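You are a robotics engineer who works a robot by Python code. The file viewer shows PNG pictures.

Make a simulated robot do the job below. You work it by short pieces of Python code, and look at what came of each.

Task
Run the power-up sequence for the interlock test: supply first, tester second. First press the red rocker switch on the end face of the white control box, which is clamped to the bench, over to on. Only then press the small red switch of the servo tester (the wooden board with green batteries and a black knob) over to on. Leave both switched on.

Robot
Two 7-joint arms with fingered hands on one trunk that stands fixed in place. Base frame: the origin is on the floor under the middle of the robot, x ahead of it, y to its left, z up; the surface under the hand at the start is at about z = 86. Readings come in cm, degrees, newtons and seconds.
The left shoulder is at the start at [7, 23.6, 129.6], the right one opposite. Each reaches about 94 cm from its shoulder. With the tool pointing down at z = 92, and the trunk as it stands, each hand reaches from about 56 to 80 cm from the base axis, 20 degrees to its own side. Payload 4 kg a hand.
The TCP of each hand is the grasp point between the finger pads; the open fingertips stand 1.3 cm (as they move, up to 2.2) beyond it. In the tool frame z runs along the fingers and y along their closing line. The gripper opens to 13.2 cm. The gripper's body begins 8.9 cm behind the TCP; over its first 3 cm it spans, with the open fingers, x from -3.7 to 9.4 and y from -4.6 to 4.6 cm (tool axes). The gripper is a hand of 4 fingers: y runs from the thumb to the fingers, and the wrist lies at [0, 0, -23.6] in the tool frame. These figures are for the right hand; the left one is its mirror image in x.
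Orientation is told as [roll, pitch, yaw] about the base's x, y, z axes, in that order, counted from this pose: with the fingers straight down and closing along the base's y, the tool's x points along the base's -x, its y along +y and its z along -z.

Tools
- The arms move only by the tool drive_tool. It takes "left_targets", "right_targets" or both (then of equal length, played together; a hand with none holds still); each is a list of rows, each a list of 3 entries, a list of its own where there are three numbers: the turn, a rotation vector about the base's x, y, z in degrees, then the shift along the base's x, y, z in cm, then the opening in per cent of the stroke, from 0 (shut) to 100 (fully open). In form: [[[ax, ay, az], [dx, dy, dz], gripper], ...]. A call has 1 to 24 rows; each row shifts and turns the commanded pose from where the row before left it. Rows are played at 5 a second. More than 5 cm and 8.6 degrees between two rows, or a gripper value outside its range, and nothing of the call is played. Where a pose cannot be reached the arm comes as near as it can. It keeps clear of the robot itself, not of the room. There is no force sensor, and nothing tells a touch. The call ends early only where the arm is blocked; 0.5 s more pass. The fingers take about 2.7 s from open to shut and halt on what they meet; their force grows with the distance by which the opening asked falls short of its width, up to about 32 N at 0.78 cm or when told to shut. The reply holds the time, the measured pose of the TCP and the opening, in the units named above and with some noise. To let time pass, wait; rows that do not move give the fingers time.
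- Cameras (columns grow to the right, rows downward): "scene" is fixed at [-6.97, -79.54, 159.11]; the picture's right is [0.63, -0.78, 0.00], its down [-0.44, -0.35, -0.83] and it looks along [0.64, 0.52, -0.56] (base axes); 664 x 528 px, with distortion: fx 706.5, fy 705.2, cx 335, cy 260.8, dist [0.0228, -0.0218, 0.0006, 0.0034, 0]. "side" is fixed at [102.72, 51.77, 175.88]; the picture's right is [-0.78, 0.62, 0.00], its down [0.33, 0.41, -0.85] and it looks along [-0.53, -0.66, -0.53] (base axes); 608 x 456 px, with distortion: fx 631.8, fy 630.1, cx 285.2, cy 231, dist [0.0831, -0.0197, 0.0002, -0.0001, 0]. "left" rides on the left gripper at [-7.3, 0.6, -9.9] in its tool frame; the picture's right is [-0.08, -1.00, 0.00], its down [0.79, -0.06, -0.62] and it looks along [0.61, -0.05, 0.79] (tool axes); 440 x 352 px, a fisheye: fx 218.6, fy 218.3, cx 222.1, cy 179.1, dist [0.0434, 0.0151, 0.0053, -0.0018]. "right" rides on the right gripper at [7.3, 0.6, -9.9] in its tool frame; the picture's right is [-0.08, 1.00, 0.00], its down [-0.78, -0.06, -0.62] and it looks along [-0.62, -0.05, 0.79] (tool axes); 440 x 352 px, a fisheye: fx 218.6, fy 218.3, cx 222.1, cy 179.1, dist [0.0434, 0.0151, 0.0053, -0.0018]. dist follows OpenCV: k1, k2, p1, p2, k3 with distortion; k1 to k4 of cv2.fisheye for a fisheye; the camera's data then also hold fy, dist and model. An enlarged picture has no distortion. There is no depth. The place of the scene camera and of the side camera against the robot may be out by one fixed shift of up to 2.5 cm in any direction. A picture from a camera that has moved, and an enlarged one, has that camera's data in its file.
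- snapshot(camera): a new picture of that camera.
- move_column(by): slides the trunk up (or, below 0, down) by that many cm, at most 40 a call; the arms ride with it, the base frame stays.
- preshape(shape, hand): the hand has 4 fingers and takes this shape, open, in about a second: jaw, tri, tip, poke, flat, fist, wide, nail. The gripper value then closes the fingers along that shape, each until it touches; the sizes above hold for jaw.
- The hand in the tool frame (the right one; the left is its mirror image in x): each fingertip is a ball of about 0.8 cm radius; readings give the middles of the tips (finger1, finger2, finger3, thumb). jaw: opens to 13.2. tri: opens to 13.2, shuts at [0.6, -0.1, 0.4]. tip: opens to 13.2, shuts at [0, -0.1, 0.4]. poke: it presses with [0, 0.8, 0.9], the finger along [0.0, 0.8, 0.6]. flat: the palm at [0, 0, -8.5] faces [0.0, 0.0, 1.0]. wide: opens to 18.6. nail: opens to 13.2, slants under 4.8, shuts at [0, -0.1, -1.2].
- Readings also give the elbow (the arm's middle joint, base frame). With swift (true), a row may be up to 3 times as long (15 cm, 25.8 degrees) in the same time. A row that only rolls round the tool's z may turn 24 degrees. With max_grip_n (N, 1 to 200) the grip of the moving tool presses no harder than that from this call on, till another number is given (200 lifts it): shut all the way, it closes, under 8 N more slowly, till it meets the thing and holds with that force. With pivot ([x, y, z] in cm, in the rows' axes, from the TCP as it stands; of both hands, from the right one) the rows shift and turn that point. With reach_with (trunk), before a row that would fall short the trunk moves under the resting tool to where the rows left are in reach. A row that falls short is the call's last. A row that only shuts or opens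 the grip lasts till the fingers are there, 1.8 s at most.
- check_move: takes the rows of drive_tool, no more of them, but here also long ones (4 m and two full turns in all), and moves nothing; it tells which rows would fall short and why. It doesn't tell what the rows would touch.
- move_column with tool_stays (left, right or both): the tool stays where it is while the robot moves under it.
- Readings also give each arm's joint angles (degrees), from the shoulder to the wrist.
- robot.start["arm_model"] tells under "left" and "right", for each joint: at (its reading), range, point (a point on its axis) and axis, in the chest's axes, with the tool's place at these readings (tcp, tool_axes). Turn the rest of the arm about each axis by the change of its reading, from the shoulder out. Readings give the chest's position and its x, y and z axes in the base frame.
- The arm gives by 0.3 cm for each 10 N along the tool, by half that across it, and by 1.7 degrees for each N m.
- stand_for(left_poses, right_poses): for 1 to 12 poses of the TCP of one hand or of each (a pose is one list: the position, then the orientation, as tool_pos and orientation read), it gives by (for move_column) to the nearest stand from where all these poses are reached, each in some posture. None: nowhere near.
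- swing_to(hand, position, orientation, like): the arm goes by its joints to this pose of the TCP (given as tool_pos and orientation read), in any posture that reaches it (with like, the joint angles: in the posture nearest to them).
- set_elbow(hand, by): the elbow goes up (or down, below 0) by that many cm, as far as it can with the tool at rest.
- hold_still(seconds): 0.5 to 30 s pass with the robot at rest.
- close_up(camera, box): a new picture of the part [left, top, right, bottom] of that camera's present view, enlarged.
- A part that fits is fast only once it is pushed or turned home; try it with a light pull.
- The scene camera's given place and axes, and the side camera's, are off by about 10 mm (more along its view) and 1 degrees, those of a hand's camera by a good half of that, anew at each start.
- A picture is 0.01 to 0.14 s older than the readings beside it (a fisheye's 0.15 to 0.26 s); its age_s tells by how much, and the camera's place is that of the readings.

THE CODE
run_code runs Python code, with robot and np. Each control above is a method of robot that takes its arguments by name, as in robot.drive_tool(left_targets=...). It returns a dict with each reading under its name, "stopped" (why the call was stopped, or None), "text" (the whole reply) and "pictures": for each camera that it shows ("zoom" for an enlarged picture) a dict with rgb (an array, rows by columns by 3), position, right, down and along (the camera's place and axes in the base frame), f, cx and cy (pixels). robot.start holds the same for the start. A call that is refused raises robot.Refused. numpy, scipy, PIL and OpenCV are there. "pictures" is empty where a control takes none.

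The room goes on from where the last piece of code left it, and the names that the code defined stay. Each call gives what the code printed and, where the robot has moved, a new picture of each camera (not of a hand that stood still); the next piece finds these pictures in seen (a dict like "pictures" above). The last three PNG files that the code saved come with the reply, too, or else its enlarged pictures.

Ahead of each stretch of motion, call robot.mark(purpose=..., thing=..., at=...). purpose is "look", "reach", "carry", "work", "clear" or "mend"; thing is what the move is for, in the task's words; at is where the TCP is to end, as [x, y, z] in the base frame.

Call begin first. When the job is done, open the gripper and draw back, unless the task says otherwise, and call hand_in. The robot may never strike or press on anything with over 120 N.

Request:
begin()

```text
The code runs in /workdir/runs/start0.
time: 0.0
left_tool_pos: [48.02, -7.07, 121.47]
left_orientation: [0.1, 0.1, 0.1]
left_width: 13.2
left_shape: jaw
left_fingertips: [[-2.28, 7.39, 0.55], [0.0, 7.4, 0.55], [2.31, 7.39, 0.51], [0.0, -7.56, 0.48]]
left_joint angles: [148.0, -6.2, -126.4, 89.8, -44.0, 57.5, -78.7]
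left_elbow: [26.42, 17.39, 157.43]
right_tool_pos: [32.02, -48.68, 123.85]
right_orientation: [0.0, 0.1, 0.0]
right_width: 13.19
right_shape: jaw
right_fingertips: [[2.37, 7.35, 0.59], [0.07, 7.46, 0.47], [-2.31, 7.49, 0.49], [-0.04, -7.52, 0.36]]
right_joint angles: [17.5, 144.5, -13.5, 119.0, -68.9, 49.2, 23.0]
right_elbow: [1.41, -44.29, 156.95]
trunk travel left (down, up): [-77.5, 16.5]
chest position: [0.23, -0.27, 129.48]
chest axes: [[1.0, -0.0002, -0.0023], [0.0002, 1.0, 0.0018], [0.0023, -0.0018, 1.0]]
at 0 s; pictures: scene, right, left, side
```

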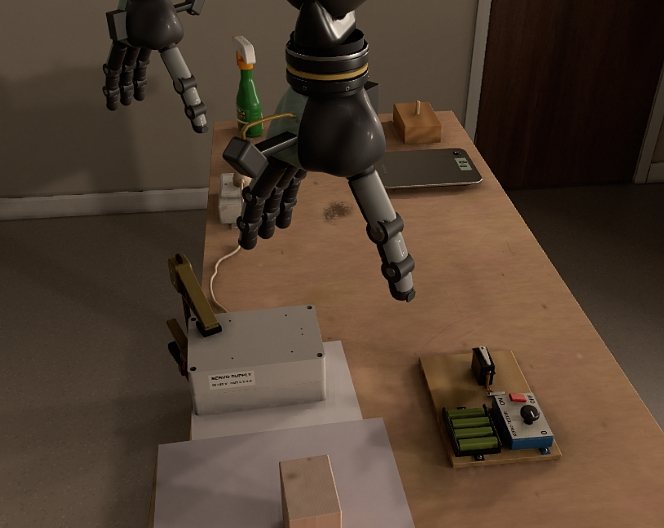

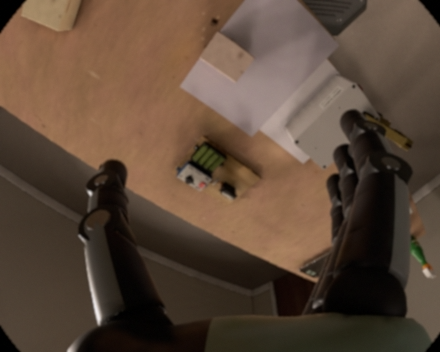

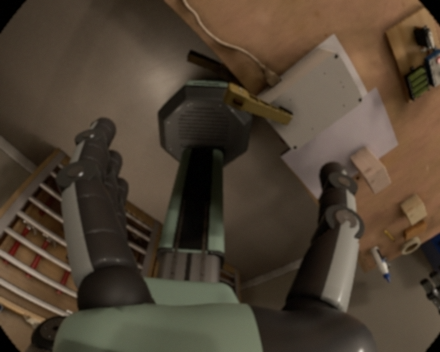

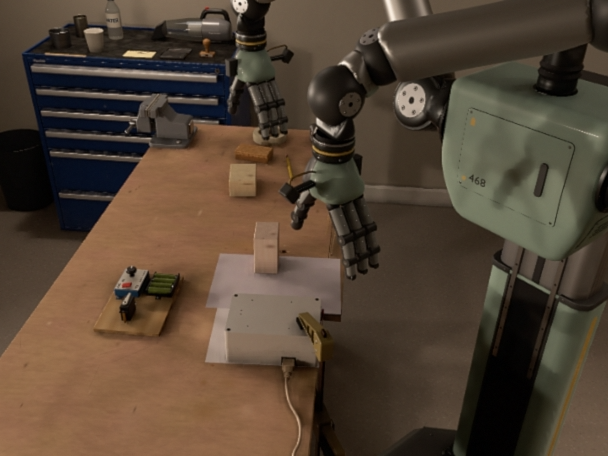

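```python
print(robot.start.keys())
for k,v in robot.start['pictures'].items():
    print(k,{a:(b if a!='rgb' else b.shape) for a,b in v.items()})
print(robot.start['arm_model'])
z1=robot.close_up(camera='side',box=[200,270,350,400])
z2=robot.close_up(camera='scene',box=[410,330,570,480])
z3=robot.close_up(camera='scene',box=[150,240,370,450])
```

```text
dict_keys(['stopped', 'text', 'time', 'left_tool_pos', 'left_orientation', 'left_width', 'left_shape', 'left_fingertips', 'left_joint angles', 'left_elbow', 'right_tool_pos', 'right_orientation', 'right_width', 'right_shape', 'right_fingertips', 'right_joint angles', 'right_elbow', 'trunk travel left (down, up)', 'chest position', 'chest axes', 'pictures', 'arm_model'])
scene {'position': array([ -6.97, -79.54, 159.11]), 'right': array([ 0.628 , -0.7782,  0.    ]), 'down': array([-0.4383, -0.3537, -0.8263]), 'along': array([ 0.643 ,  0.5189, -0.5633]), 'f': 706.5, 'cx': 335.0, 'cy': 260.8, 'fy': 705.2, 'dist': array([ 0.0228, -0.0218,  0.0006,  0.0034,  0.    ]), 'model': 'radial', 'age_s': 0.078, 'rgb': (528, 664, 3)}
right {'position': array([ 24.77, -48.14, 133.84]), 'right': array([ 7.430e-02,  9.972e-01, -1.000e-04]), 'down': array([ 0.785 , -0.0585,  0.6166]), 'along': array([ 0.6149, -0.0459, -0.7873]), 'f': 218.6, 'cx': 222.1, 'cy': 179.1, 'fy': 218.3, 'dist': array([ 0.0434,  0.0151,  0.0053, -0.0018]), 'model': 'fisheye', 'age_s': 0.227, 'rgb': (352, 440, 3)}
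left {'position': array([ 55.46,  -6.56, 131.5 ]), 'right': array([ 0.0762, -0.9971, -0.0017]), 'down': array([-0.784 , -0.061 ,  0.6178]), 'along': array([-0.6161, -0.0457, -0.7863]), 'f': 218.6, 'cx': 222.1, 'cy': 179.1, 'fy': 218.3, 'dist': array([ 0.0434,  0.0151,  0.0053, -0.0018]), 'model': 'fisheye', 'age_s': 0.201, 'rgb': (352, 440, 3)}
side {'position': array([102.72,  51.77, 175.88]), 'right': array([-0.7812,  0.6242,  0.    ]), 'down': array([ 0.3295,  0.4123, -0.8494]), 'along': array([-0.5302, -0.6636, -0.5278]), 'f': 631.8, 'cx': 285.2, 'cy': 231.0, 'fy': 630.1, 'dist': array([ 0.0831, -0.0197,  0.0002, -0.0001,  0.    ]), 'model': 'radial', 'age_s': 0.092, 'rgb': (456, 608, 3)}
{'left': {'at': [147.99, -6.16, -126.36, 89.81, -44.03, 57.52, -78.69], 'range': [[-66.0, 170.0], [-23.0, 147.0], [-147.0, 147.0], [2.0, 144.0], [-84.0, 84.0], [-115.0, 115.0], [-172.0, 172.0]], 'point': [[6.71, 16.46, 0.01], [6.71, 23.79, 0.0], [12.18, 22.69, 8.8], [26.38, 17.6, 28.12], [40.9, -5.19, 20.07], [47.41, -6.5, 15.88], [47.43, -6.51, 10.38]], 'axis': [[0.0, -1.0, 0.0018], [-0.8492, 0.001, 0.5281], [-0.5251, 0.1058, -0.8444], [0.7174, 0.5888, -0.3723], [-0.5235, 0.1031, -0.8457], [0.1964, 0.9805, -0.002], [-0.0035, 0.0028, 1.0]], 'slides': [False, False, False, False, False, False, False], 'tcp': [47.49, -6.56, -7.75], 'tool_axes': [[-1.0, 0.0003, -0.0035], [0.0003, 1.0, -0.0028], [0.0035, -0.0028, -1.0]]}, 'right': {'at': [17.48, 144.47, -13.54, 118.98, -68.93, 49.17, 23.01], 'range': [[-66.0, 170.0], [-23.0, 147.0], [-147.0, 147.0], [2.0, 144.0], [-84.0, 84.0], [-115.0, 115.0], [-172.0, 172.0]], 'point': [[6.71, -15.99, 0.07], [6.71, -23.31, 0.09], [4.14, -29.35, 8.18], [1.19, -44.04, 27.59], [29.05, -42.72, 23.46], [31.39, -48.2, 18.36], [31.41, -48.21, 12.86]], 'axis':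 [[0.0, -1.0, 0.0018], [-0.9531, -0.0006, -0.3025], [-0.2462, -0.5797, 0.7768], [0.0522, 0.7923, 0.6078], [0.2535, -0.5992, 0.7594], [0.9201, 0.3917, 0.0019], [0.0034, -0.003, -1.0]], 'slides': [False, False, False, False, False, False, False], 'tcp': [31.47, -48.27, -5.28], 'tool_axes': [[-1.0, -0.0009, -0.0034], [-0.0008, 1.0, -0.003], [0.0034, -0.003, -1.0]]}}
at 0 s; pictures: 002_zoom.png, 003_zoom.png, 004_zoom.png
```

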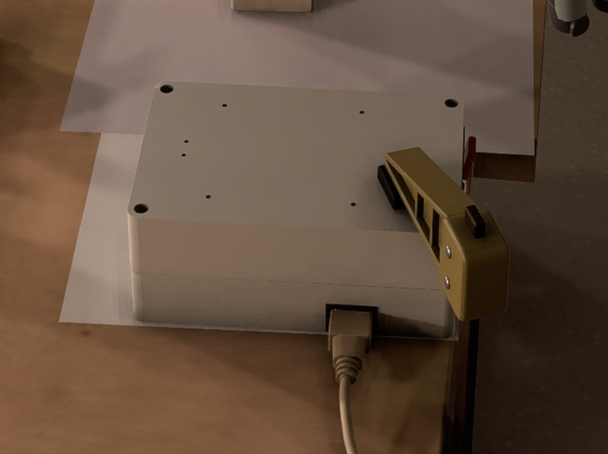

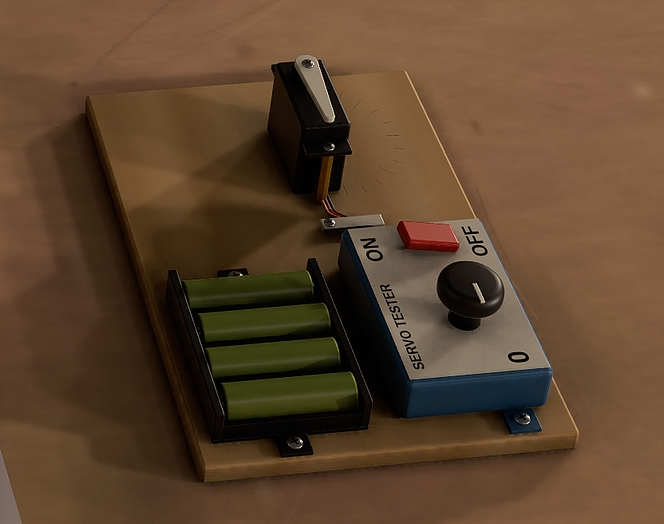

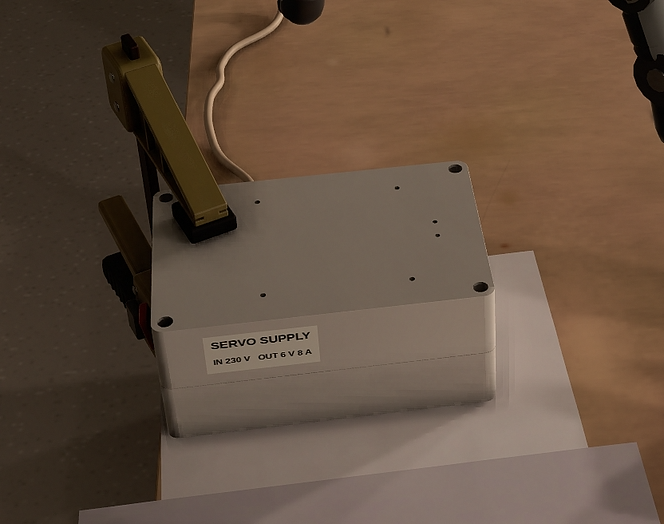

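```python
z4=robot.close_up(camera='side',box=[295,285,355,345])
z5=robot.close_up(camera='scene',box=[160,325,230,400])
z6=robot.close_up(camera='left',box=[210,40,350,180])
```

```text
at 0 s; pictures: 005_zoom.png, 006_zoom.png, 007_zoom.png
```

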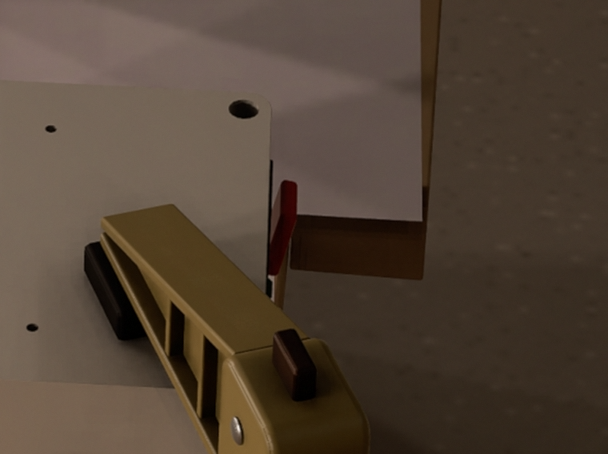

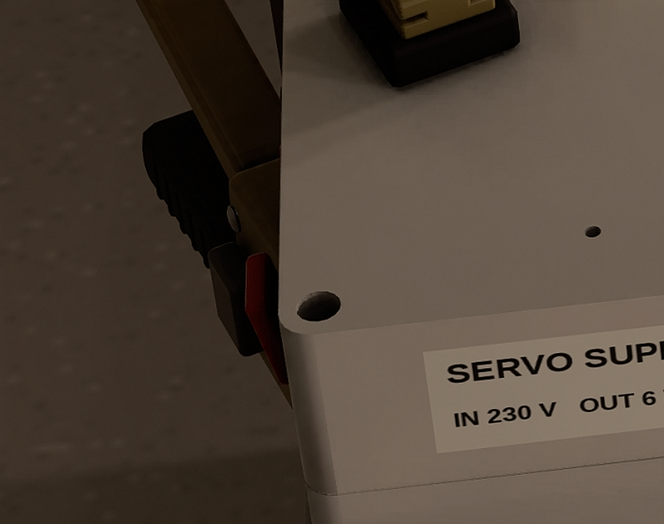

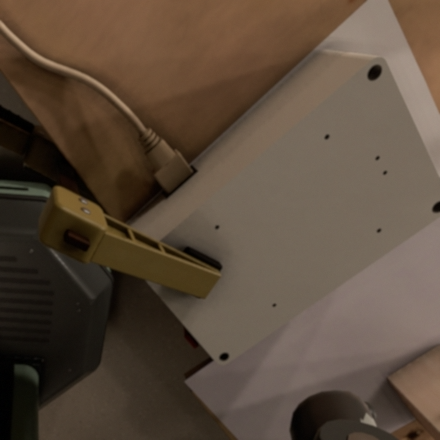

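```python
z7=robot.close_up(camera='side',box=[90,255,190,345])
z8=robot.close_up(camera='scene',box=[485,380,555,440])
z9=robot.close_up(camera='right',box=[260,40,420,200])
```

```text
at 0 s; pictures: 008_zoom.png, 009_zoom.png, 010_zoom.png
```

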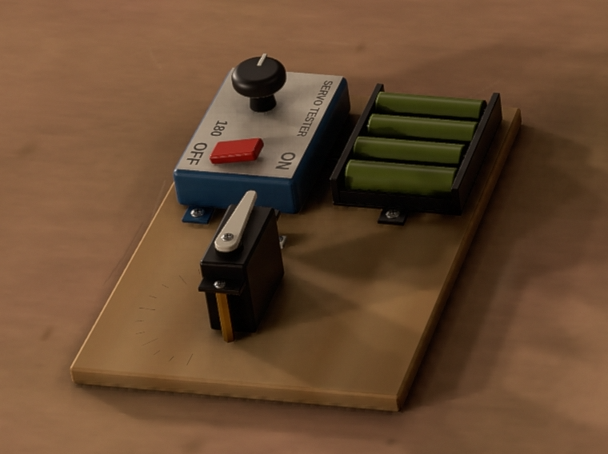

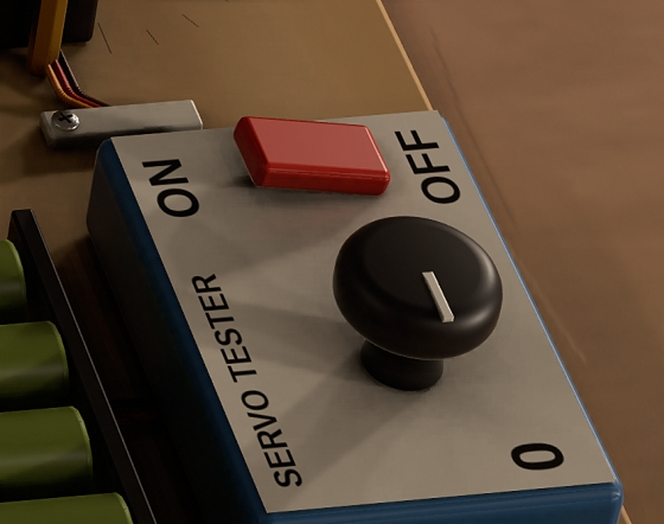

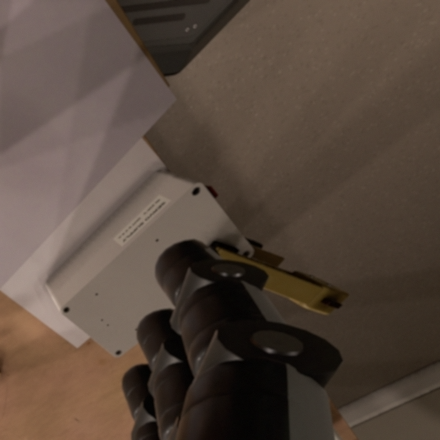

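```python
import cv2
from PIL import Image
from scipy.optimize import least_squares
from scipy.spatial.transform import Rotation as Rot
np.set_printoptions(precision=2,suppress=True)
Z={i:z['pictures']['zoom'] for i,z in zip(range(1,10),[z1,z2,z3,z4,z5,z6,z7,z8,z9])}
for i in Z: print(i,{a:(b if a!='rgb' else b.shape) for a,b in Z[i].items()})
def ray(c,uv):
    u,v=uv
    fx=c['f'];fy=c.get('fy',fx)
    x=(u-c['cx'])/fx;y=(v-c['cy'])/fy
    if c.get('model')=='fisheye':
        K=np.array([[fx,0,c['cx']],[0,fy,c['cy']],[0,0,1]])
        x,y=cv2.fisheye.undistortPoints(np.array([[[u,v]]],float),K,np.array(c['dist']))[0,0]
    elif c.get('model')=='radial':
        K=np.array([[fx,0,c['cx']],[0,fy,c['cy']],[0,0,1]])
        x,y=cv2.undistortPoints(np.array([[[u,v]]],float),K,np.array(c['dist']))[0,0]
    d=x*np.array(c['right'])+y*np.array(c['down'])+np.array(c['along'])
    return np.array(c['position'],float),d/np.linalg.norm(d)
def proj(c,P):
    P=np.atleast_2d(P)-np.array(c['position'])
    q=np.stack([P@c['right'],P@c['down'],P@c['along']],1)
    fx=c['f'];fy=c.get('fy',fx)
    K=np.array([[fx,0,c['cx']],[0,fy,c['cy']],[0,0,1]])
    if c.get('model')=='fisheye':
        return cv2.fisheye.projectPoints(q[None].astype(float),np.zeros(3),np.zeros(3),K,np.array(c['dist']))[0][0]
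    if c.get('model')=='radial':
        return cv2.projectPoints(q.astype(float),np.zeros(3),np.zeros(3),K,np.array(c['dist']))[0][:,0]
    return np.stack([fx*q[:,0]/q[:,2]+c['cx'],fy*q[:,1]/q[:,2]+c['cy']],1)
def tri(rs):
    A=np.zeros((3,3));b=np.zeros(3)
    for o,d in rs:
        M=np.eye(3)-np.outer(d,d);A+=M;b+=M@o
    p=np.linalg.solve(A,b)
    return p,[float(np.linalg.norm(np.cross(p-o,d))) for o,d in rs]
obs={
'A':{1:(141,208),3:(455,168),6:(375,72),9:(118,353)},
'B':{1:(167,89),3:(481,287),6:(438,207),9:(67,310)},
'C':{1:(451,103),3:(165,321),6:(224,356),9:(196,190)},
'D':{3:(166,198),9:(247,253)},
's1':{1:(208,196),3:(397,188),6:(327,136)},
's2':{1:(353,204),3:(258,202),6:(217,227)},
's3':{1:(224,105),3:(412,279),6:(379,230),9:(96,294)},
's4':{1:(362,112),3:(263,295),6:(274,305),9:(157,240)},
's5':{1:(184,155),3:(435,221),6:(377,158),9:(108,324)},
's6':{1:(186,141),3:(437,235),6:(385,172),9:(104,320)},
}
for k,o in obs.items():
    p,e=tri([ray(Z[i],uv) for i,uv in o.items()]);print(k,p,np.array(e))
z10=robot.close_up(camera='right',box=[165,125,275,215]);Z[10]=z10['pictures']['zoom']
z11=robot.close_up(camera='left',box=[370,0,440,110]);Z[11]=z11['pictures']['zoom']
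z12=robot.close_up(camera='side',box=[110,260,160,305]);Z[12]=z12['pictures']['zoom']
```

```text
1 {'position': array([102.72,  51.77, 175.88]), 'right': array([-0.78,  0.62,  0.  ]), 'down': array([ 0.33,  0.41, -0.85]), 'along': array([-0.53, -0.66, -0.53]), 'f': 2219.5, 'cx': 339.6, 'cy': -137.4, 'age_s': 0.092, 'rgb': (454, 608, 3)}
2 {'position': array([ -6.97, -79.54, 159.11]), 'right': array([ 0.63, -0.78,  0.  ]), 'down': array([-0.44, -0.35, -0.83]), 'along': array([ 0.64,  0.52, -0.56]), 'f': 2468.2, 'cx': -206.3, 'cy': -241.0, 'age_s': 0.078, 'rgb': (524, 664, 3)}
3 {'position': array([ -6.97, -79.54, 159.11]), 'right': array([ 0.63, -0.78,  0.  ]), 'down': array([-0.44, -0.35, -0.83]), 'along': array([ 0.64,  0.52, -0.56]), 'f': 1760.4, 'cx': 519.1, 'cy': 51.9, 'age_s': 0.078, 'rgb': (524, 664, 3)}
4 {'position': array([102.72,  51.77, 175.88]), 'right': array([-0.78,  0.62,  0.  ]), 'down': array([ 0.33,  0.41, -0.85]), 'along': array([-0.53, -0.66, -0.53]), 'f': 4788.2, 'cx': 2.7, 'cy': -409.9, 'age_s': 0.092, 'rgb': (454, 608, 3)}
5 {'position': array([ -6.97, -79.54, 159.11]), 'right': array([ 0.63, -0.78,  0.  ]), 'down': array([-0.44, -0.35, -0.83]), 'along': array([ 0.64,  0.52, -0.56]), 'f': 4931.0, 'cx': 1310.1, 'cy': -449.1, 'age_s': 0.078, 'rgb': (524, 664, 3)}
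6 {'position': array([ 55.46,  -6.56, 131.5 ]), 'right': array([ 0.08, -1.  , -0.  ]), 'down': array([-0.78, -0.06,  0.62]), 'along': array([-0.62, -0.05, -0.79]), 'f': 540.3, 'cx': 35.7, 'cy': 437.4, 'age_s': 0.201, 'rgb': (440, 440, 3)}
7 {'position': array([102.72,  51.77, 175.88]), 'right': array([-0.78,  0.62,  0.  ]), 'down': array([ 0.33,  0.41, -0.85]), 'along': array([-0.53, -0.66, -0.53]), 'f': 3192.2, 'cx': 1032.5, 'cy': -120.5, 'age_s': 0.092, 'rgb': (454, 608, 3)}
8 {'position': array([ -6.97, -79.54, 159.11]), 'right': array([ 0.63, -0.78,  0.  ]), 'down': array([-0.44, -0.35, -0.83]), 'along': array([ 0.64,  0.52, -0.56]), 'f': 6163.8, 'cx': -1272.5, 'cy': -1036.5, 'age_s': 0.078, 'rgb': (524, 664, 3)}
9 {'position': array([ 24.77, -48.14, 133.84]), 'right': array([ 0.07,  1.  , -0.  ]), 'down': array([ 0.79, -0.06,  0.62]), 'along': array([ 0.61, -0.05, -0.79]), 'f': 364.9, 'cx': -64.2, 'cy': 374.3, 'age_s': 0.227, 'rgb': (440, 440, 3)}
A [ 53.65 -26.31  95.71] [1.08 0.44 1.13 0.81]
B [ 46.82 -33.89  95.66] [1.27 0.33 1.36 0.65]
C [ 34.66 -23.09  95.47] [1.11 0.76 1.41 0.74]
D [ 39.88 -17.38  97.59] [0.57 0.57]
s1 [ 50.54 -24.51  96.18] [1.   0.57 0.94]
s2 [ 44.77 -19.35  96.12] [0.88 0.65 0.93]
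s3 [ 45.05 -30.74  95.61] [1.22 0.48 1.36 0.74]
s4 [ 39.23 -25.52  95.56] [1.12 0.62 1.34 0.71]
s5 [ 49.32 -28.52  95.65] [1.15 0.44 1.24 0.83]
s6 [ 48.58 -29.32  95.72] [1.2  0.37 1.25 0.7 ]
at 0 s; pictures: 011_zoom.png, 012_zoom.png, 013_zoom.png
```

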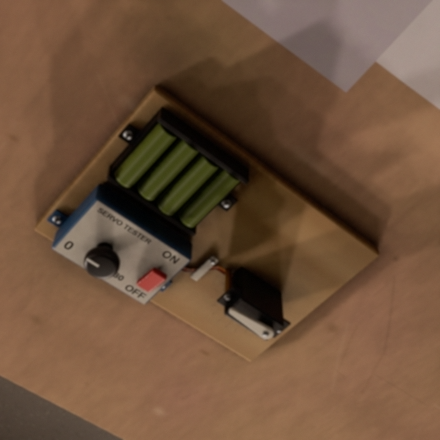

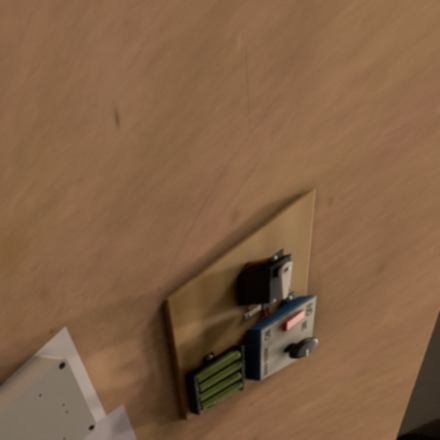

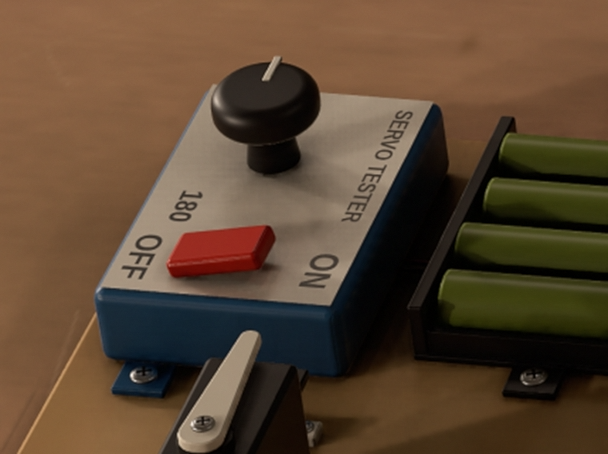

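```python
R0=np.diag([-1.,1,-1])
def Rtool(o): return Rot.from_euler('xyz',o,degrees=True).as_matrix()@R0
def tips(r,h):
    return np.array(r[h+'_tool_pos'])+np.array(r[h+'_fingertips'])@Rtool(r[h+'_orientation']).T
S=robot.start
TL=tips(S,'left');TR=tips(S,'right');print(TL,TR)
for c in ['scene','side']:
    print(c,proj(S['pictures'][c],TL),proj(S['pictures'][c],TR))
def zoom(cam,box):
    i=max(Z)+1
    Z[i]=robot.close_up(camera=cam,box=box)['pictures']['zoom'];Z[i]['cam']=cam
    return i
def show(i,name,pts=None,scale=1):
    im=np.ascontiguousarray(Z[i]['rgb'].copy())
    if scale!=1: im=cv2.resize(im,None,fx=scale,fy=scale,interpolation=cv2.INTER_CUBIC)
    if pts is not None:
        for u,v in proj(Z[i],pts):
            cv2.circle(im,(int(round(u*scale)),int(round(v*scale))),3,(0,255,0),1)
    Image.fromarray(im).save(name)
a=zoom('scene',[225,170,425,320]);show(a,'a.png',TR)
b=zoom('scene',[90,50,220,150]);show(b,'b.png',TL)
c=zoom('side',[280,200,400,290]);show(c,'c.png',TL)
print(a,b,c)
```

```text
[[ 50.29   0.32 120.93]
 [ 48.01   0.33 120.93]
 [ 45.7    0.32 120.98]
 [ 48.03 -14.63 120.98]] [[ 29.65 -41.33 123.26]
 [ 31.95 -41.22 123.38]
 [ 34.33 -41.19 123.36]
 [ 32.06 -56.2  123.49]]
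scene [[149.73 106.74]
 [136.65 111.58]
 [123.04 116.39]
 [210.51 139.65]] [[260.17 261.41]
 [276.6  249.01]
 [293.56 238.34]
 [413.44 311.  ]]
side [[346.77 287.81]
 [358.23 281.93]
 [369.48 275.84]
 [293.1  238.65]] [[280.12 143.59]
 [271.45 146.17]
 [262.05 149.42]
 [228.69 123.34]]
13 14 15
at 0 s; pictures: a.png, b.png, c.png
```

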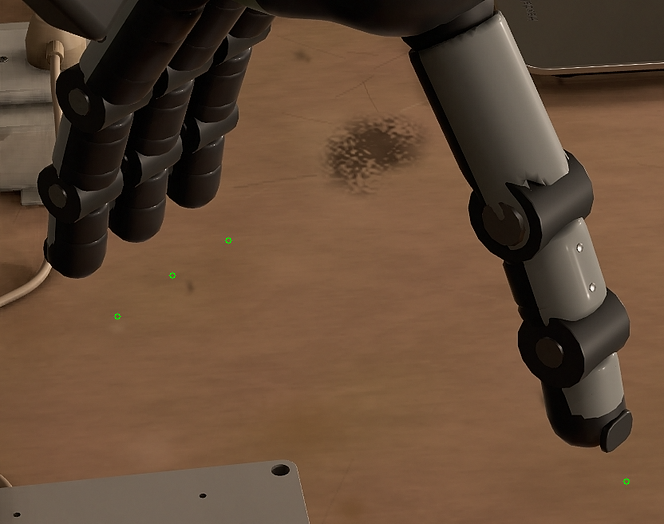

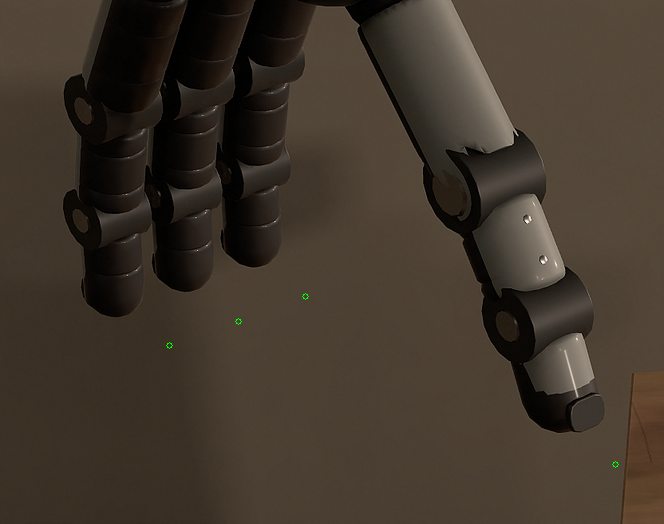

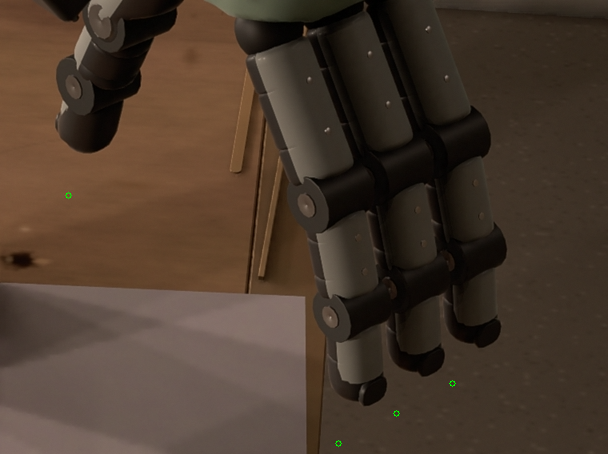

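```python
d=zoom('side',[215,80,305,155]);show(d,'a.png',TR)
e=zoom('right',[60,90,400,260]);show(e,'b.png',TR)
f=zoom('left',[40,90,400,260]);show(f,'c.png',TL)
print(d,e,f)
```

```text
16 17 18
at 0 s; pictures: a.png, b.png, c.png
```

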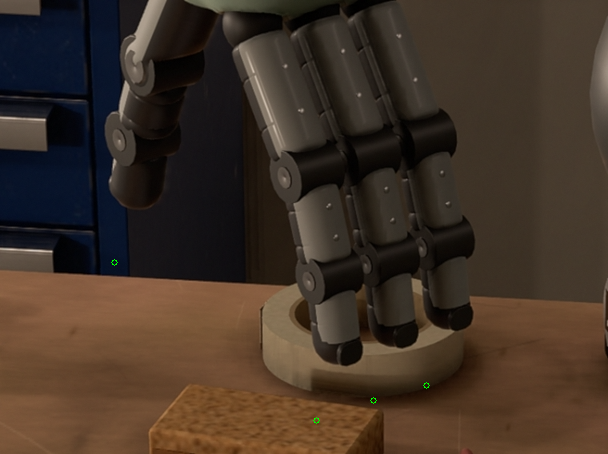

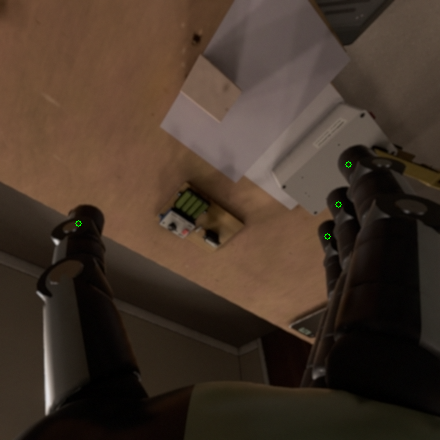

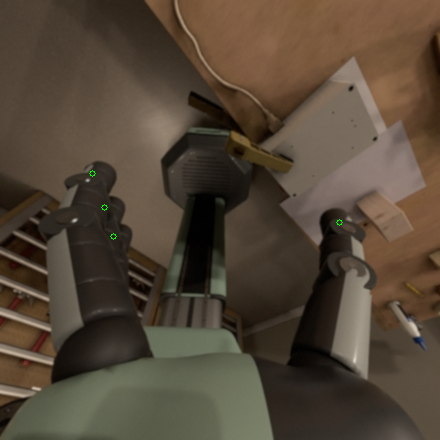

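```python
for i,cn in {1:'side',2:'scene',3:'scene',4:'side',5:'scene',6:'left',7:'side',8:'scene',9:'right',10:'right',11:'left',12:'side'}.items(): Z[i]['cam']=cn
for i in Z:
    if Z[i]['cam'] in('left','right'): Z[i]['Rt']=Rtool(S[Z[i]['cam']+'_orientation'])
known=[(13,TR[0],(77,249)),(13,TR[1],(137,215)),(13,TR[2],(194,181)),(13,TR[3],(586,413)),
(14,TL[0],(252,238)),(14,TL[1],(184,262)),(14,TL[2],(113,287)),(14,TL[3],(558,399)),
(15,TL[0],(357,378)),(15,TL[1],(415,350)),(15,TL[2],(472,322)),(15,TL[3],(86,125)),
(16,TR[0],(447,308)),(16,TR[1],(393,325)),(16,TR[2],(338,341)),(16,TR[3],(135,184)),
(17,TR[0],(354,162)),(17,TR[1],(342,200)),(17,TR[2],(331,233)),(17,TR[3],(86,222)),
(18,TL[0],(99,177)),(18,TL[1],(110,210)),(18,TL[2],(118,238)),(18,TL[3],(337,225))]
obs.update({
'b1':{2:(86,97),7:(398,397),10:(378,252),11:(168,300)},
'b2':{2:(407,71),7:(72,369),10:(250,361),11:(315,189)},
'b3':{2:(578,432),10:(36,231)},
'b4':{2:(204,468),7:(520,110),10:(155,88)},
'rc':{8:(313,146),12:(219,244),10:(151,280),11:(295,319)},
'r_on_s':{8:(242,118),12:(255,253)},'r_off_s':{8:(367,125),12:(168,264)},
'r_off_k':{8:(388,175),12:(183,235)},'r_on_k':{8:(262,165),12:(268,226)},
'k_in':{8:(428,272),12:(267,79)},'k_out':{8:(447,320),12:(278,57)},
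'horn':{2:(308,63),7:(229,237),10:(268,332)},
'sc1':{2:(523,418),10:(57,217)},'sc2':{2:(295,442),10:(127,135)},'sc3':{2:(237,274),7:(392,214),10:(226,204)},
})
CN=['scene','side','left','right']
def corr(c,cp):
    k=CN.index(c['cam']);t=cp[6*k:6*k+3];w=cp[6*k+3:6*k+6]
    if 'Rt' in c: t=c['Rt']@t;w=c['Rt']@w
    R=Rot.from_rotvec(np.radians(w)).as_matrix()
    d=dict(c);d['position']=np.array(c['position'])+t
    for a in('right','down','along'): d[a]=R@np.array(c[a])
    return d
BF={'scene':706,'side':631,'left':218,'right':218}
def bundle(verbose=True):
    global CP,PT
    names=list(obs)
    P0=np.array([tri([ray(Z[i],uv) for i,uv in obs[k].items()])[0] for k in names])
    def res(x,det=False):
        cp=x[:24];P=x[24:].reshape(-1,3)
        C={i:corr(Z[i],cp) for i in Z}
        r=[];D=[]
        for k,p in zip(names,P):
            for i,uv in obs[k].items():
                s=max(1.2,0.35*Z[i]['f']/BF[Z[i]['cam']])
                e=(proj(C[i],p)[0]-uv);r+=list(e/s);D.append((k,i,e/s))
        for i,p,uv in known:
            s=0.12*Z[i]['f']/np.linalg.norm(p-Z[i]['position'])
            e=(proj(C[i],p)[0]-uv);r+=list(e/s);D.append(('tip',i,e/s))
        sig=np.array([1.8]*3+[.8]*3+[1.8]*3+[.8]*3+[.4]*3+[.5]*3+[.4]*3+[.5]*3)
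        r+=list(cp/sig)
        return D if det else np.array(r)
    s=least_squares(res,np.r_[np.zeros(24),P0.ravel()],loss='soft_l1')
    CP=s.x[:24];PT=dict(zip(names,s.x[24:].reshape(-1,3)))
    cov=np.linalg.inv(s.jac.T@s.jac);sd=np.sqrt(np.diag(cov))
    if verbose:
        print(CP.reshape(4,6),s.cost)
        for j,k in enumerate(names): print(k,PT[k],sd[24+3*j:27+3*j])
        for k,i,e in res(s.x,True):
            if np.abs(e).max()>1.8: print('  big',k,i,e)
bundle()
```

```text
[[ 0.14 -0.8  -2.06  0.21 -0.13 -0.36]
 [ 0.66 -0.22 -0.61  0.92 -0.17  0.22]
 [-0.34  0.22 -0.3   0.62  0.15  0.39]
 [ 0.02 -0.17 -0.17  0.22 -0.02  0.77]] 21.015594730385182
A [ 54.37 -26.69  93.94] [0.15 0.11 0.18]
B [ 47.35 -34.41  93.91] [0.15 0.11 0.17]
C [ 35.05 -23.23  93.89] [0.15 0.11 0.16]
D [ 42.04 -15.49  93.88] [0.41 0.55 0.57]
s1 [ 50.92 -25.24  93.9 ] [0.15 0.11 0.17]
s2 [ 45.03 -19.89  93.89] [0.15 0.11 0.16]
s3 [ 45.57 -31.14  93.9 ] [0.15 0.11 0.17]
s4 [ 39.67 -25.76  93.9 ] [0.15 0.11 0.16]
s5 [ 49.96 -28.91  93.92] [0.15 0.11 0.17]
s6 [ 49.18 -29.79  93.94] [0.15 0.11 0.17]
b1 [ 62.05 -41.14  86.9 ] [0.2  0.14 0.25]
b2 [ 71.85 -50.95  86.95] [0.23 0.18 0.3 ]
b3 [ 58.05 -64.84  86.8 ] [0.27 0.21 0.33]
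b4 [ 48.11 -55.1   86.87] [0.19 0.16 0.25]
rc [ 61.05 -57.    89.61] [0.2  0.18 0.26]
r_on_s [ 60.68 -55.95  89.83] [0.2  0.18 0.26]
r_off_s [ 62.15 -57.35  89.39] [0.2  0.18 0.27]
r_off_k [ 61.4  -58.08  89.38] [0.2  0.18 0.27]
r_on_k [ 59.99 -56.64  89.81] [0.2  0.18 0.26]
k_in [ 58.21 -59.98  91.12] [0.19 0.18 0.25]
k_out [ 57.58 -60.6   91.06] [0.19 0.18 0.26]
horn [ 64.9  -49.45  91.35] [0.2  0.16 0.25]
sc1 [ 57.   -63.09  87.21] [0.26 0.2  0.33]
sc2 [ 50.84 -57.22  87.31] [0.24 0.17 0.3 ]
sc3 [ 56.7  -51.43  87.31] [0.2  0.16 0.26]
  big horn 10 [-1.87  0.37]
  big tip 18 [-0.2  -1.92]
at 0 s; pictures: none, as the robot has not moved
```

```python
def C_(i): return corr(Z[i],CP)
def T(o): return tri([ray(C_(i),uv) for i,uv in o.items()])
U=(PT['B']-PT['C'])+(PT['s1']-PT['s2'])+(PT['s3']-PT['s4']);U[2]=0;U/=np.linalg.norm(U)
V=np.cross([0,0,1],U);print(U,V,np.degrees(np.arctan2(U[1],U[0])))
O=PT['C'].copy();O[2]=0
def box(p): return np.array([(p-O)@U,(p-O)@V,p[2]])
def unbox(b): return O+b[0]*U+b[1]*V+np.array([0,0,b[2]])
for k in 'ABCD': print(k,box(PT[k]))
for n,o in {'top+v':{5:(250,256),4:(296,215)},'top-v':{5:(246,305),4:(296,182)},
 'clampknobtop':{3:(127,38),1:(474,210),6:(75,240)},'clamp nose1':{3:(228,207),1:(387,155),6:(220,274)},'clamp nose2':{3:(195,215),1:(419,148),6:(204,297)}}.items():
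    p,e=T(o);print(n,p,box(p),e)
def hit(i,uv,axis,val):
    o,d=ray(C_(i),uv);ob=box(o);db=np.array([d@U,d@V,d[2]])
    t=(val-ob[axis])/db[axis];return ob+t*db
print('edge top',hit(4,(271,130),2,93.9),hit(4,(268,280),2,93.9),hit(5,(280,300),2,93.9),hit(5,(284,20),2,93.9))
print('paper corner',hit(4,(421,220),2,86.1),hit(4,(423,278),2,82),hit(3,(80,511),2,86.1))
g=zoom('side',[295,300,365,456]);h=zoom('left',[180,40,300,160]);Z[h]['Rt']=Rtool(S['left_orientation'])
j=zoom('right',[345,90,415,160]);Z[j]['Rt']=Rtool(S['right_orientation'])
for i,n in zip((g,h,j),'abc'):
    im=(255*(Z[i]['rgb']/255.)**0.6).astype(np.uint8);Image.fromarray(im).save(n+'.png')
print(g,h,j)
```

```text
[ 0.74 -0.67  0.  ] [ 0.67  0.74 -0.  ] -42.30252841952353
A [16.62 10.45 93.94]
B [16.62  0.   93.91]
C [ 0.    0.   93.89]
D [-0.04 10.42 93.88]
top+v [ 35.91 -20.06  92.73] [-1.5   2.92 92.73] [0.024557704797771265, 0.024557704797769395]
top-v [ 34.97 -21.07  92.72] [-1.51  1.54 92.72] [0.01295642563296409, 0.0129564256329732]
clampknobtop [ 45.53  -9.63 100.7 ] [ -1.4   17.11 100.7 ] [0.1558962782123365, 0.16559980924090326, 0.18652467578351303]
clamp nose1 [ 42.33 -20.43  95.53] [ 3.49  6.96 95.53] [0.0569929018413744, 0.10674789032297853, 0.07017296307357133]
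clamp nose2 [ 40.63 -19.68  95.67] [ 1.74  6.38 95.67] [0.019630315772888565, 0.09119598364692182, 0.08064966997255182]
edge top [-0.77  0.85 93.9 ] [-0.82  6.94 93.9 ] [-0.74  0.26 93.9 ] [-0.75  8.55 93.9 ]
paper corner [-5.24 -5.04 86.1 ] [-5.53 -7.3  82.  ] [-5.24 -5.16 86.1 ]
19 20 21
at 0 s; pictures: a.png, b.png, c.png
```

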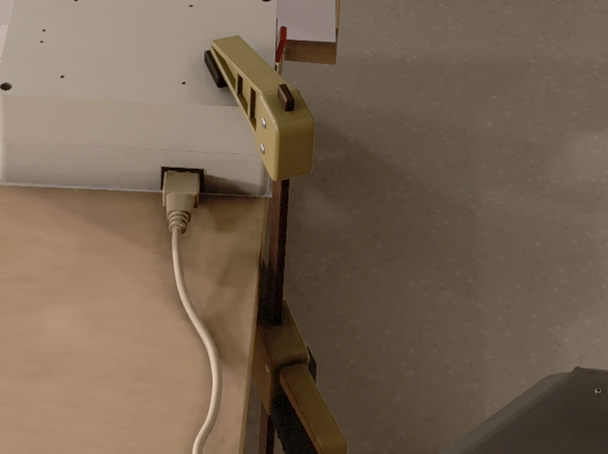

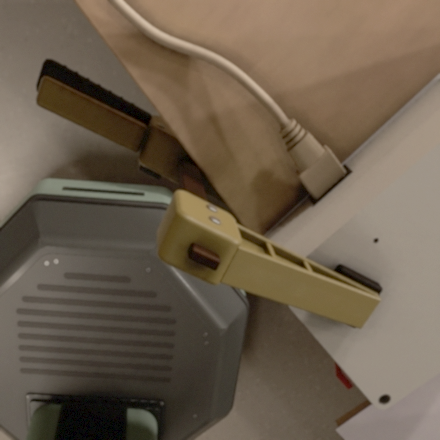

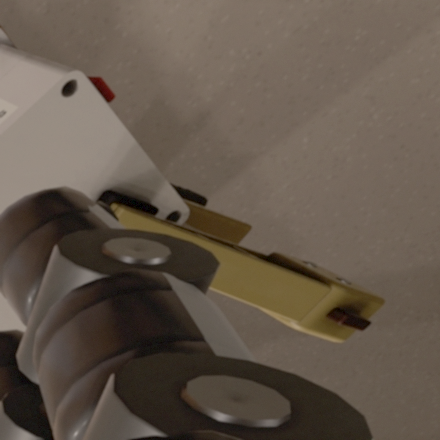

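```python
print('rocker bottom',hit(4,(282,273),1,2.92),hit(5,(276,380),1,1.54))
print('bezel',hit(4,(271,160),0,-0.85),hit(4,(270,300),0,-0.85))
def rowto(p0,R0_,p1,R1,g=100):
    return [list(map(float,np.degrees(Rot.from_matrix(R1@R0_.T).as_rotvec()))),list(map(float,np.array(p1)-np.array(p0))),g]
pl=np.array(S['left_tool_pos']);Rl=Rtool(S['left_orientation'])
for pit in(-35,-45,-55,-65):
    R1=Rtool([0,pit,-42.3])
    p1=unbox([-7,1.4,95]);p2=unbox([-2,1.4,92.5])
    r=robot.check_move(left_targets=[rowto(pl,Rl,p1,R1),rowto(p1,R1,p2,R1)])
    print(pit,r['text'])
pr=np.array(S['right_tool_pos']);Rr=Rtool(S['right_orientation'])
for o in([0,0,0],[0,0,-45],[0,-15,-45],[0,0,45],[0,0,-90]):
    R1=Rtool(o);p1=np.array([60.3,-56.3,96]);p2=p1-[0,0,6]
    r=robot.check_move(right_targets=[rowto(pr,Rr,p1,R1),rowto(p1,R1,p2,R1)])
    print(o,r['text'])
```

```text
rocker bottom [-1.23  2.92 90.7 ] [-1.2   1.54 90.73]
bezel [-0.85 -3.09 89.63] [-0.85 11.03 96.78]
-35 every row is in reach
left fingertips at the last pose, as now bent (base frame): [[41.0, -16.7, 93.5], [39.6, -15.4, 92.2], [38.2, -14.1, 90.9], [29.4, -26.4, 92.3]]
-45 left hand would fall short: row 1 (row 1: the arm would meet the robot's body; short by 3.8 cm and 7.0 degrees; another posture of the arm reaches the last pose; with reach_with the robot looks for a place from which the rows are in reach)
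left fingertips at the last pose, as now bent (base frame): [[40.9, -16.5, 93.9], [39.7, -15.4, 92.3], [38.5, -14.3, 90.7], [29.5, -26.5, 92.4]]
-55 left hand would fall short: row 1, 2 (row 1: the arm would meet the robot's body; short by 7.8 cm and 17.0 degrees; another posture of the arm reaches the last pose; with reach_with the robot looks for a place from which the rows are in reach)
left fingertips at the last pose, as now bent (base frame): [[40.7, -16.4, 94.2], [39.7, -15.5, 92.4], [38.7, -14.6, 90.5], [29.5, -26.5, 92.4]]
-65 left hand would fall short: row 1, 2 (row 1: the arm would meet the robot's body; short by 10.6 cm and 24.0 degrees; another posture of the arm reaches the last pose; with reach_with the robot looks for a place from which the rows are in reach)
left fingertips at the last pose, as now bent (base frame): [[40.5, -16.2, 94.5], [39.7, -15.5, 92.4], [39.0, -14.9, 90.3], [29.5, -26.5, 92.5]]
[0, 0, 0] right hand would fall short: row 2 (row 2: joint 1, 2 at its end (1 is at the shoulder); short by 3.1 cm and 0.0 degrees; another posture of the arm reaches the last pose; with reach_with the robot looks for a place from which the rows are in reach)
right fingertips at the last pose, as now bent (base frame): [[57.9, -48.8, 89.7], [60.2, -48.8, 89.7], [62.5, -48.8, 89.7], [60.2, -63.7, 89.8]]
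[0, 0, -45] right hand would fall short: row 2 (row 2: joint 1, 2 at its end (1 is at the shoulder); short by 3.1 cm and 0.0 degrees; another posture of the arm reaches the last pose; with reach_with the robot looks for a place from which the rows are in reach)
right fingertips at the last pose, as now bent (base frame): [[63.8, -49.4, 89.7], [65.4, -51.0, 89.7], [67.0, -52.6, 89.7], [54.9, -61.5, 89.8]]
[0, -15, -45] every row is in reach
right fingertips at the last pose, as now bent (base frame): [[63.9, -49.5, 89.1], [65.5, -51.1, 89.7], [67.1, -52.6, 90.3], [55.0, -61.6, 89.8]]
[0, 0, 45] right hand would fall short: row 2 (row 2: joint 1, 2 at its end (1 is at the shoulder); short by 3.1 cm and 0.0 degrees; another posture of the arm reaches the last pose; with reach_with the robot looks for a place from which the rows are in reach)
right fingertips at the last pose, as now bent (base frame): [[53.3, -52.6, 89.7], [54.9, -51.0, 89.7], [56.6, -49.4, 89.7], [65.5, -61.5, 89.8]]
[0, 0, -90] right hand would fall short: row 2 (row 2: joint 1, 2 at its end (1 is at the shoulder); short by 2.9 cm and 0.0 degrees; another posture of the arm reaches the last pose; with reach_with the robot looks for a place from which the rows are in reach)
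right fingertips at the last pose, as now bent (base frame): [[67.6, -53.9, 89.7], [67.6, -56.2, 89.7], [67.6, -58.5, 89.7], [52.7, -56.2, 89.8]]
at 0 s; pictures: scene, side
```

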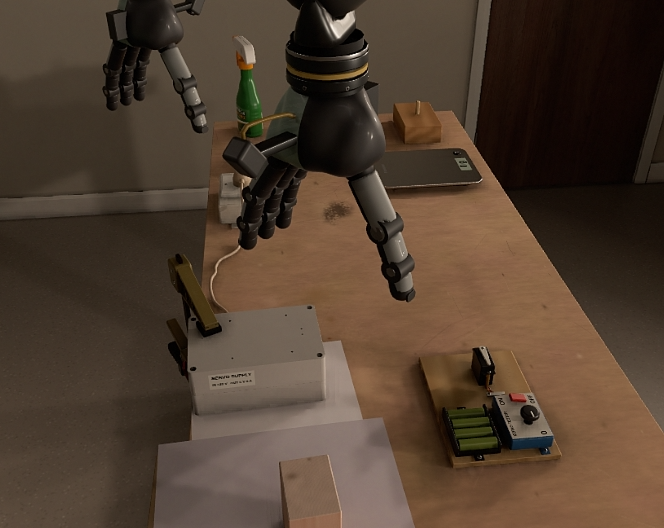

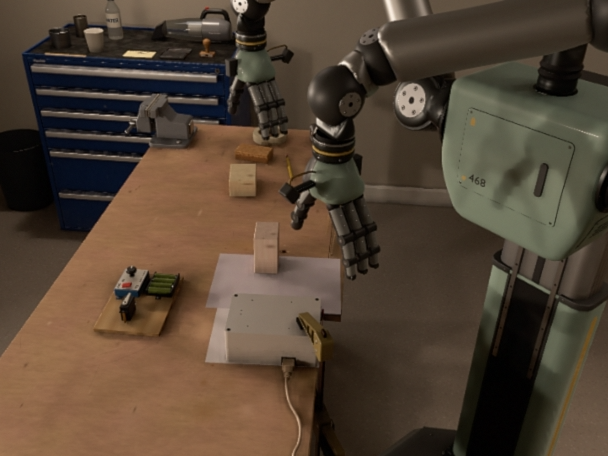

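```python
robot.mark(purpose='reach',thing='red rocker switch of the white control box',at=[33.5,-18.8,93.0])
r=robot.preshape(shape='poke',hand='left');print(r['text']);RL=r
tp=tips(r,'left');print(tp)
a=zoom('scene',[80,0,240,150]);b=zoom('side',[270,160,400,300])
def show(i,name,pts=None,scale=1,gam=0.7):
    im=np.ascontiguousarray((255*(Z[i]['rgb']/255.)**gam).astype(np.uint8))
    if scale!=1: im=cv2.resize(im,None,fx=scale,fy=scale,interpolation=cv2.INTER_CUBIC)
    if pts is not None:
        for u,v in proj(C_(i),pts):
            cv2.circle(im,(int(round((u+.5)*scale-.5)),int(round((v+.5)*scale-.5))),3,(0,255,0),1)
    Image.fromarray(im).save(name)
show(a,'a.png',tp);show(b,'b.png',tp)
```

```text
time: 1.6
left_tool_pos: [48.03, -7.03, 121.49]
left_orientation: [0.1, 0.1, 0.1]
left_width: 0.0
left_shape: poke
left_fingertips: [[-2.27, 0.99, -3.27], [0.0, 0.89, -3.19], [2.27, 0.99, -3.19], [-0.01, 0.41, 0.41]]
left_joint angles: [148.0, -6.2, -126.4, 89.7, -44.1, 57.7, -78.8]
left_elbow: [26.42, 17.39, 157.43]
right_tool_pos: [32.03, -48.65, 123.84]
right_orientation: [0.1, 0.1, 0.0]
right_width: 13.19
right_shape: jaw
right_fingertips: [[2.37, 7.35, 0.59], [0.07, 7.46, 0.47], [-2.31, 7.49, 0.49], [-0.04, -7.52, 0.36]]
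right_joint angles: [17.4, 144.5, -13.5, 119.0, -68.9, 49.2, 23.0]
right_elbow: [1.68, -44.16, 157.23]
trunk travel left (down, up): [-77.5, 16.5]
chest position: [0.23, -0.27, 129.48]
chest axes: [[1.0, 0.0, -0.0023], [0.0, 1.0, 0.0019], [0.0023, -0.0019, 1.0]]
[[ 50.3   -6.04 124.76]
 [ 48.03  -6.15 124.68]
 [ 45.76  -6.05 124.69]
 [ 48.04  -6.62 121.08]]
at 2 s; pictures: scene, left, side, a.png, b.png
```

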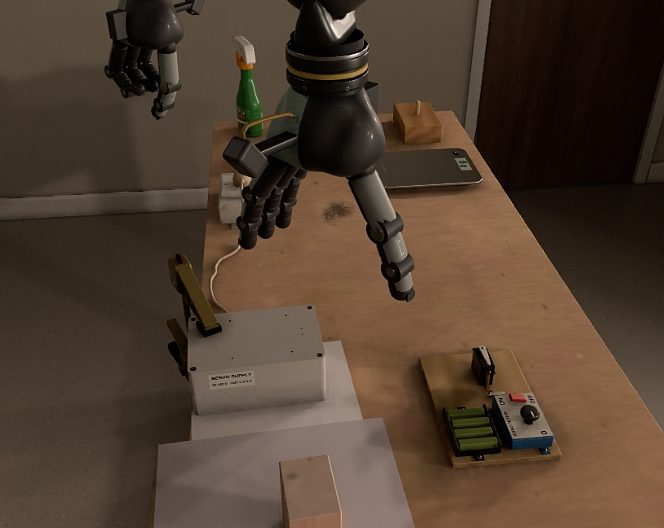

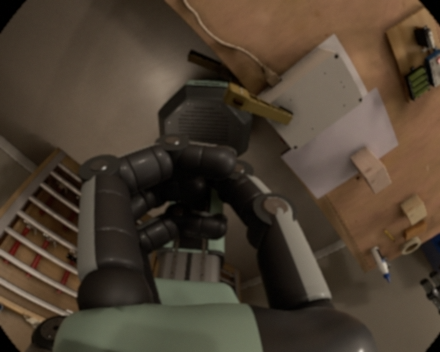

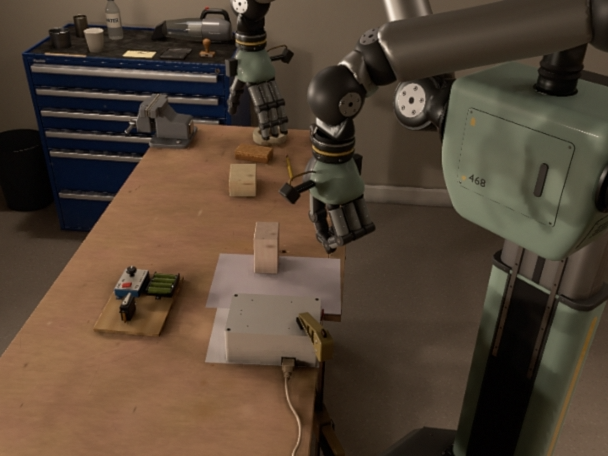

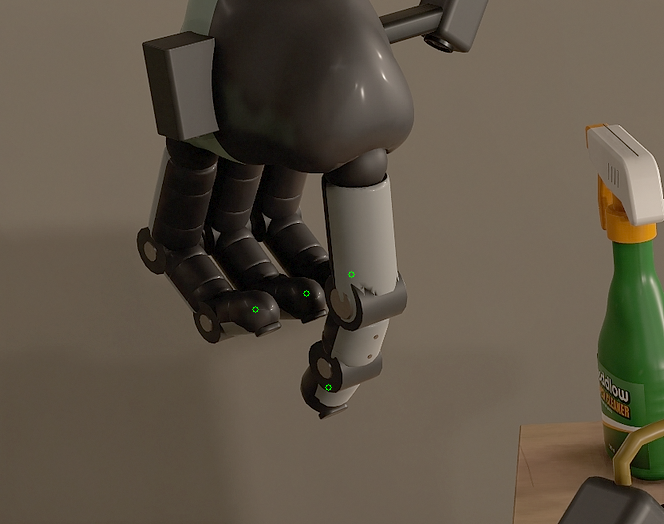

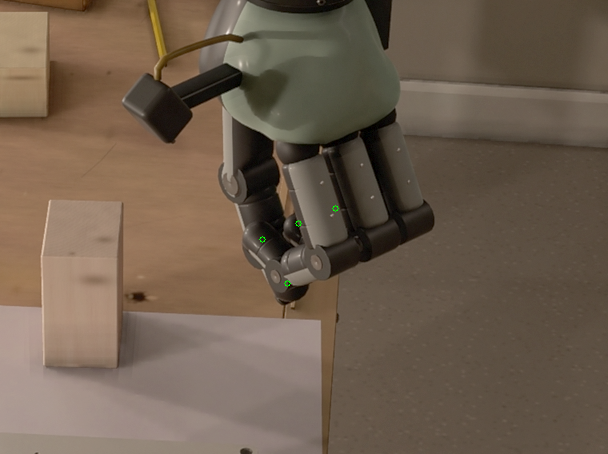

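```python
from scipy.spatial.transform import Slerp
TIP=np.array([0,0.41,0.41])
def pressR(spin,tilt):
    return Rot.from_rotvec(-V*np.radians(tilt)).as_matrix()@Rtool([0,0,-42.3-spin])
def eul(R): return Rot.from_matrix(R@R0).as_euler('xyz',degrees=True)
def path(p0,Ra,ctrl,p1,Rb,n,g=100,ease=True):
    sl=Slerp([0,1],Rot.from_matrix([Ra,Rb]));rows=[];pp,Rp=np.array(p0),Ra;P=[]
    for k in range(1,n+1):
        t=k/n
        if ease: t=0.65*t+0.35*(3*t*t-2*t**3)
        p=(1-t)**2*np.array(p0)+2*t*(1-t)*np.array(ctrl)+t*t*np.array(p1);R=sl(t).as_matrix()
        rows.append(rowto(pp,Rp,p,R,g));pp,Rp=p,R;P.append((p,R))
    return rows,P
pl=np.array(RL['left_tool_pos']);Rl=Rtool(RL['left_orientation'])
for spin in(45,65,90):
  for tilt in(25,35):
    R1=pressR(spin,tilt);th=R1@[0,.8,.6]
    p1=unbox([-7,2.23,93])-R1@TIP;p2=unbox([-1.7,2.23,92.35])-R1@TIP
    rows,P=path(pl,Rl,unbox([-9,4,110]),p1,R1,20)
    r=robot.check_move(left_targets=rows+[rowto(p1,R1,p2,R1)])
    print(spin,tilt,eul(R1),'thumb',np.array([th@U,th@V,th[2]]),r['text'].split('\n')[0])
print(T({3:(166,198),9:(247,253)}))
Z[30]=dict(S['pictures']['scene'],cam='scene');Z[31]=dict(S['pictures']['side'],cam='side')
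for uv1,uv2 in[((280,462),(278,241)),((327,455),(254,240))]:
    p,e=T({30:uv1,31:uv2});print('block',p,box(p),e)
```

```text
45 25 [ 18.25 -17.39 -90.11] thumb [ 0.77  0.57 -0.3 ] every row is in reach
45 35 [ 26.34 -23.93 -92.98] thumb [ 0.81  0.57 -0.17] every row is in reach
65 25 [  22.91  -10.29 -109.39] thumb [ 0.91  0.34 -0.24] every row is in reach
65 35 [  32.4   -14.03 -111.39] thumb [ 0.94  0.34 -0.08] every row is in reach
90 25 [  25.    -0.  -132.3] thumb [ 0.98  0.   -0.21] left hand would fall short: row 20, 21 (row 20: the arm would meet the robot's body; short by 0.5 cm and 2.0 degrees; another posture of the arm reaches the last pose; with reach_with the robot looks for a place from which the rows are in reach)
90 35 [  35.    -0.  -132.3] thumb [ 1.    0.   -0.03] left hand would fall short: row 13, 15, 16, 17, 18, 19, 21 (row 13: the arm would meet the robot's body; short by 0.8 cm and 3.0 degrees; another posture of the arm reaches the last pose; with reach_with the robot looks for a place from which the rows are in reach)
(array([ 42.05, -15.46,  93.85]), [0.019310631652426337, 0.019310631652435246])
block [ 29.71 -43.25  95.53] [  9.52 -18.41  95.53] [0.12145811294488906, 0.12145811294486167]
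block [ 33.74 -46.77  95.58] [ 14.87 -18.3   95.58] [0.0159588269976727, 0.015958826997669852]
at 2 s; pictures: scene, side
```

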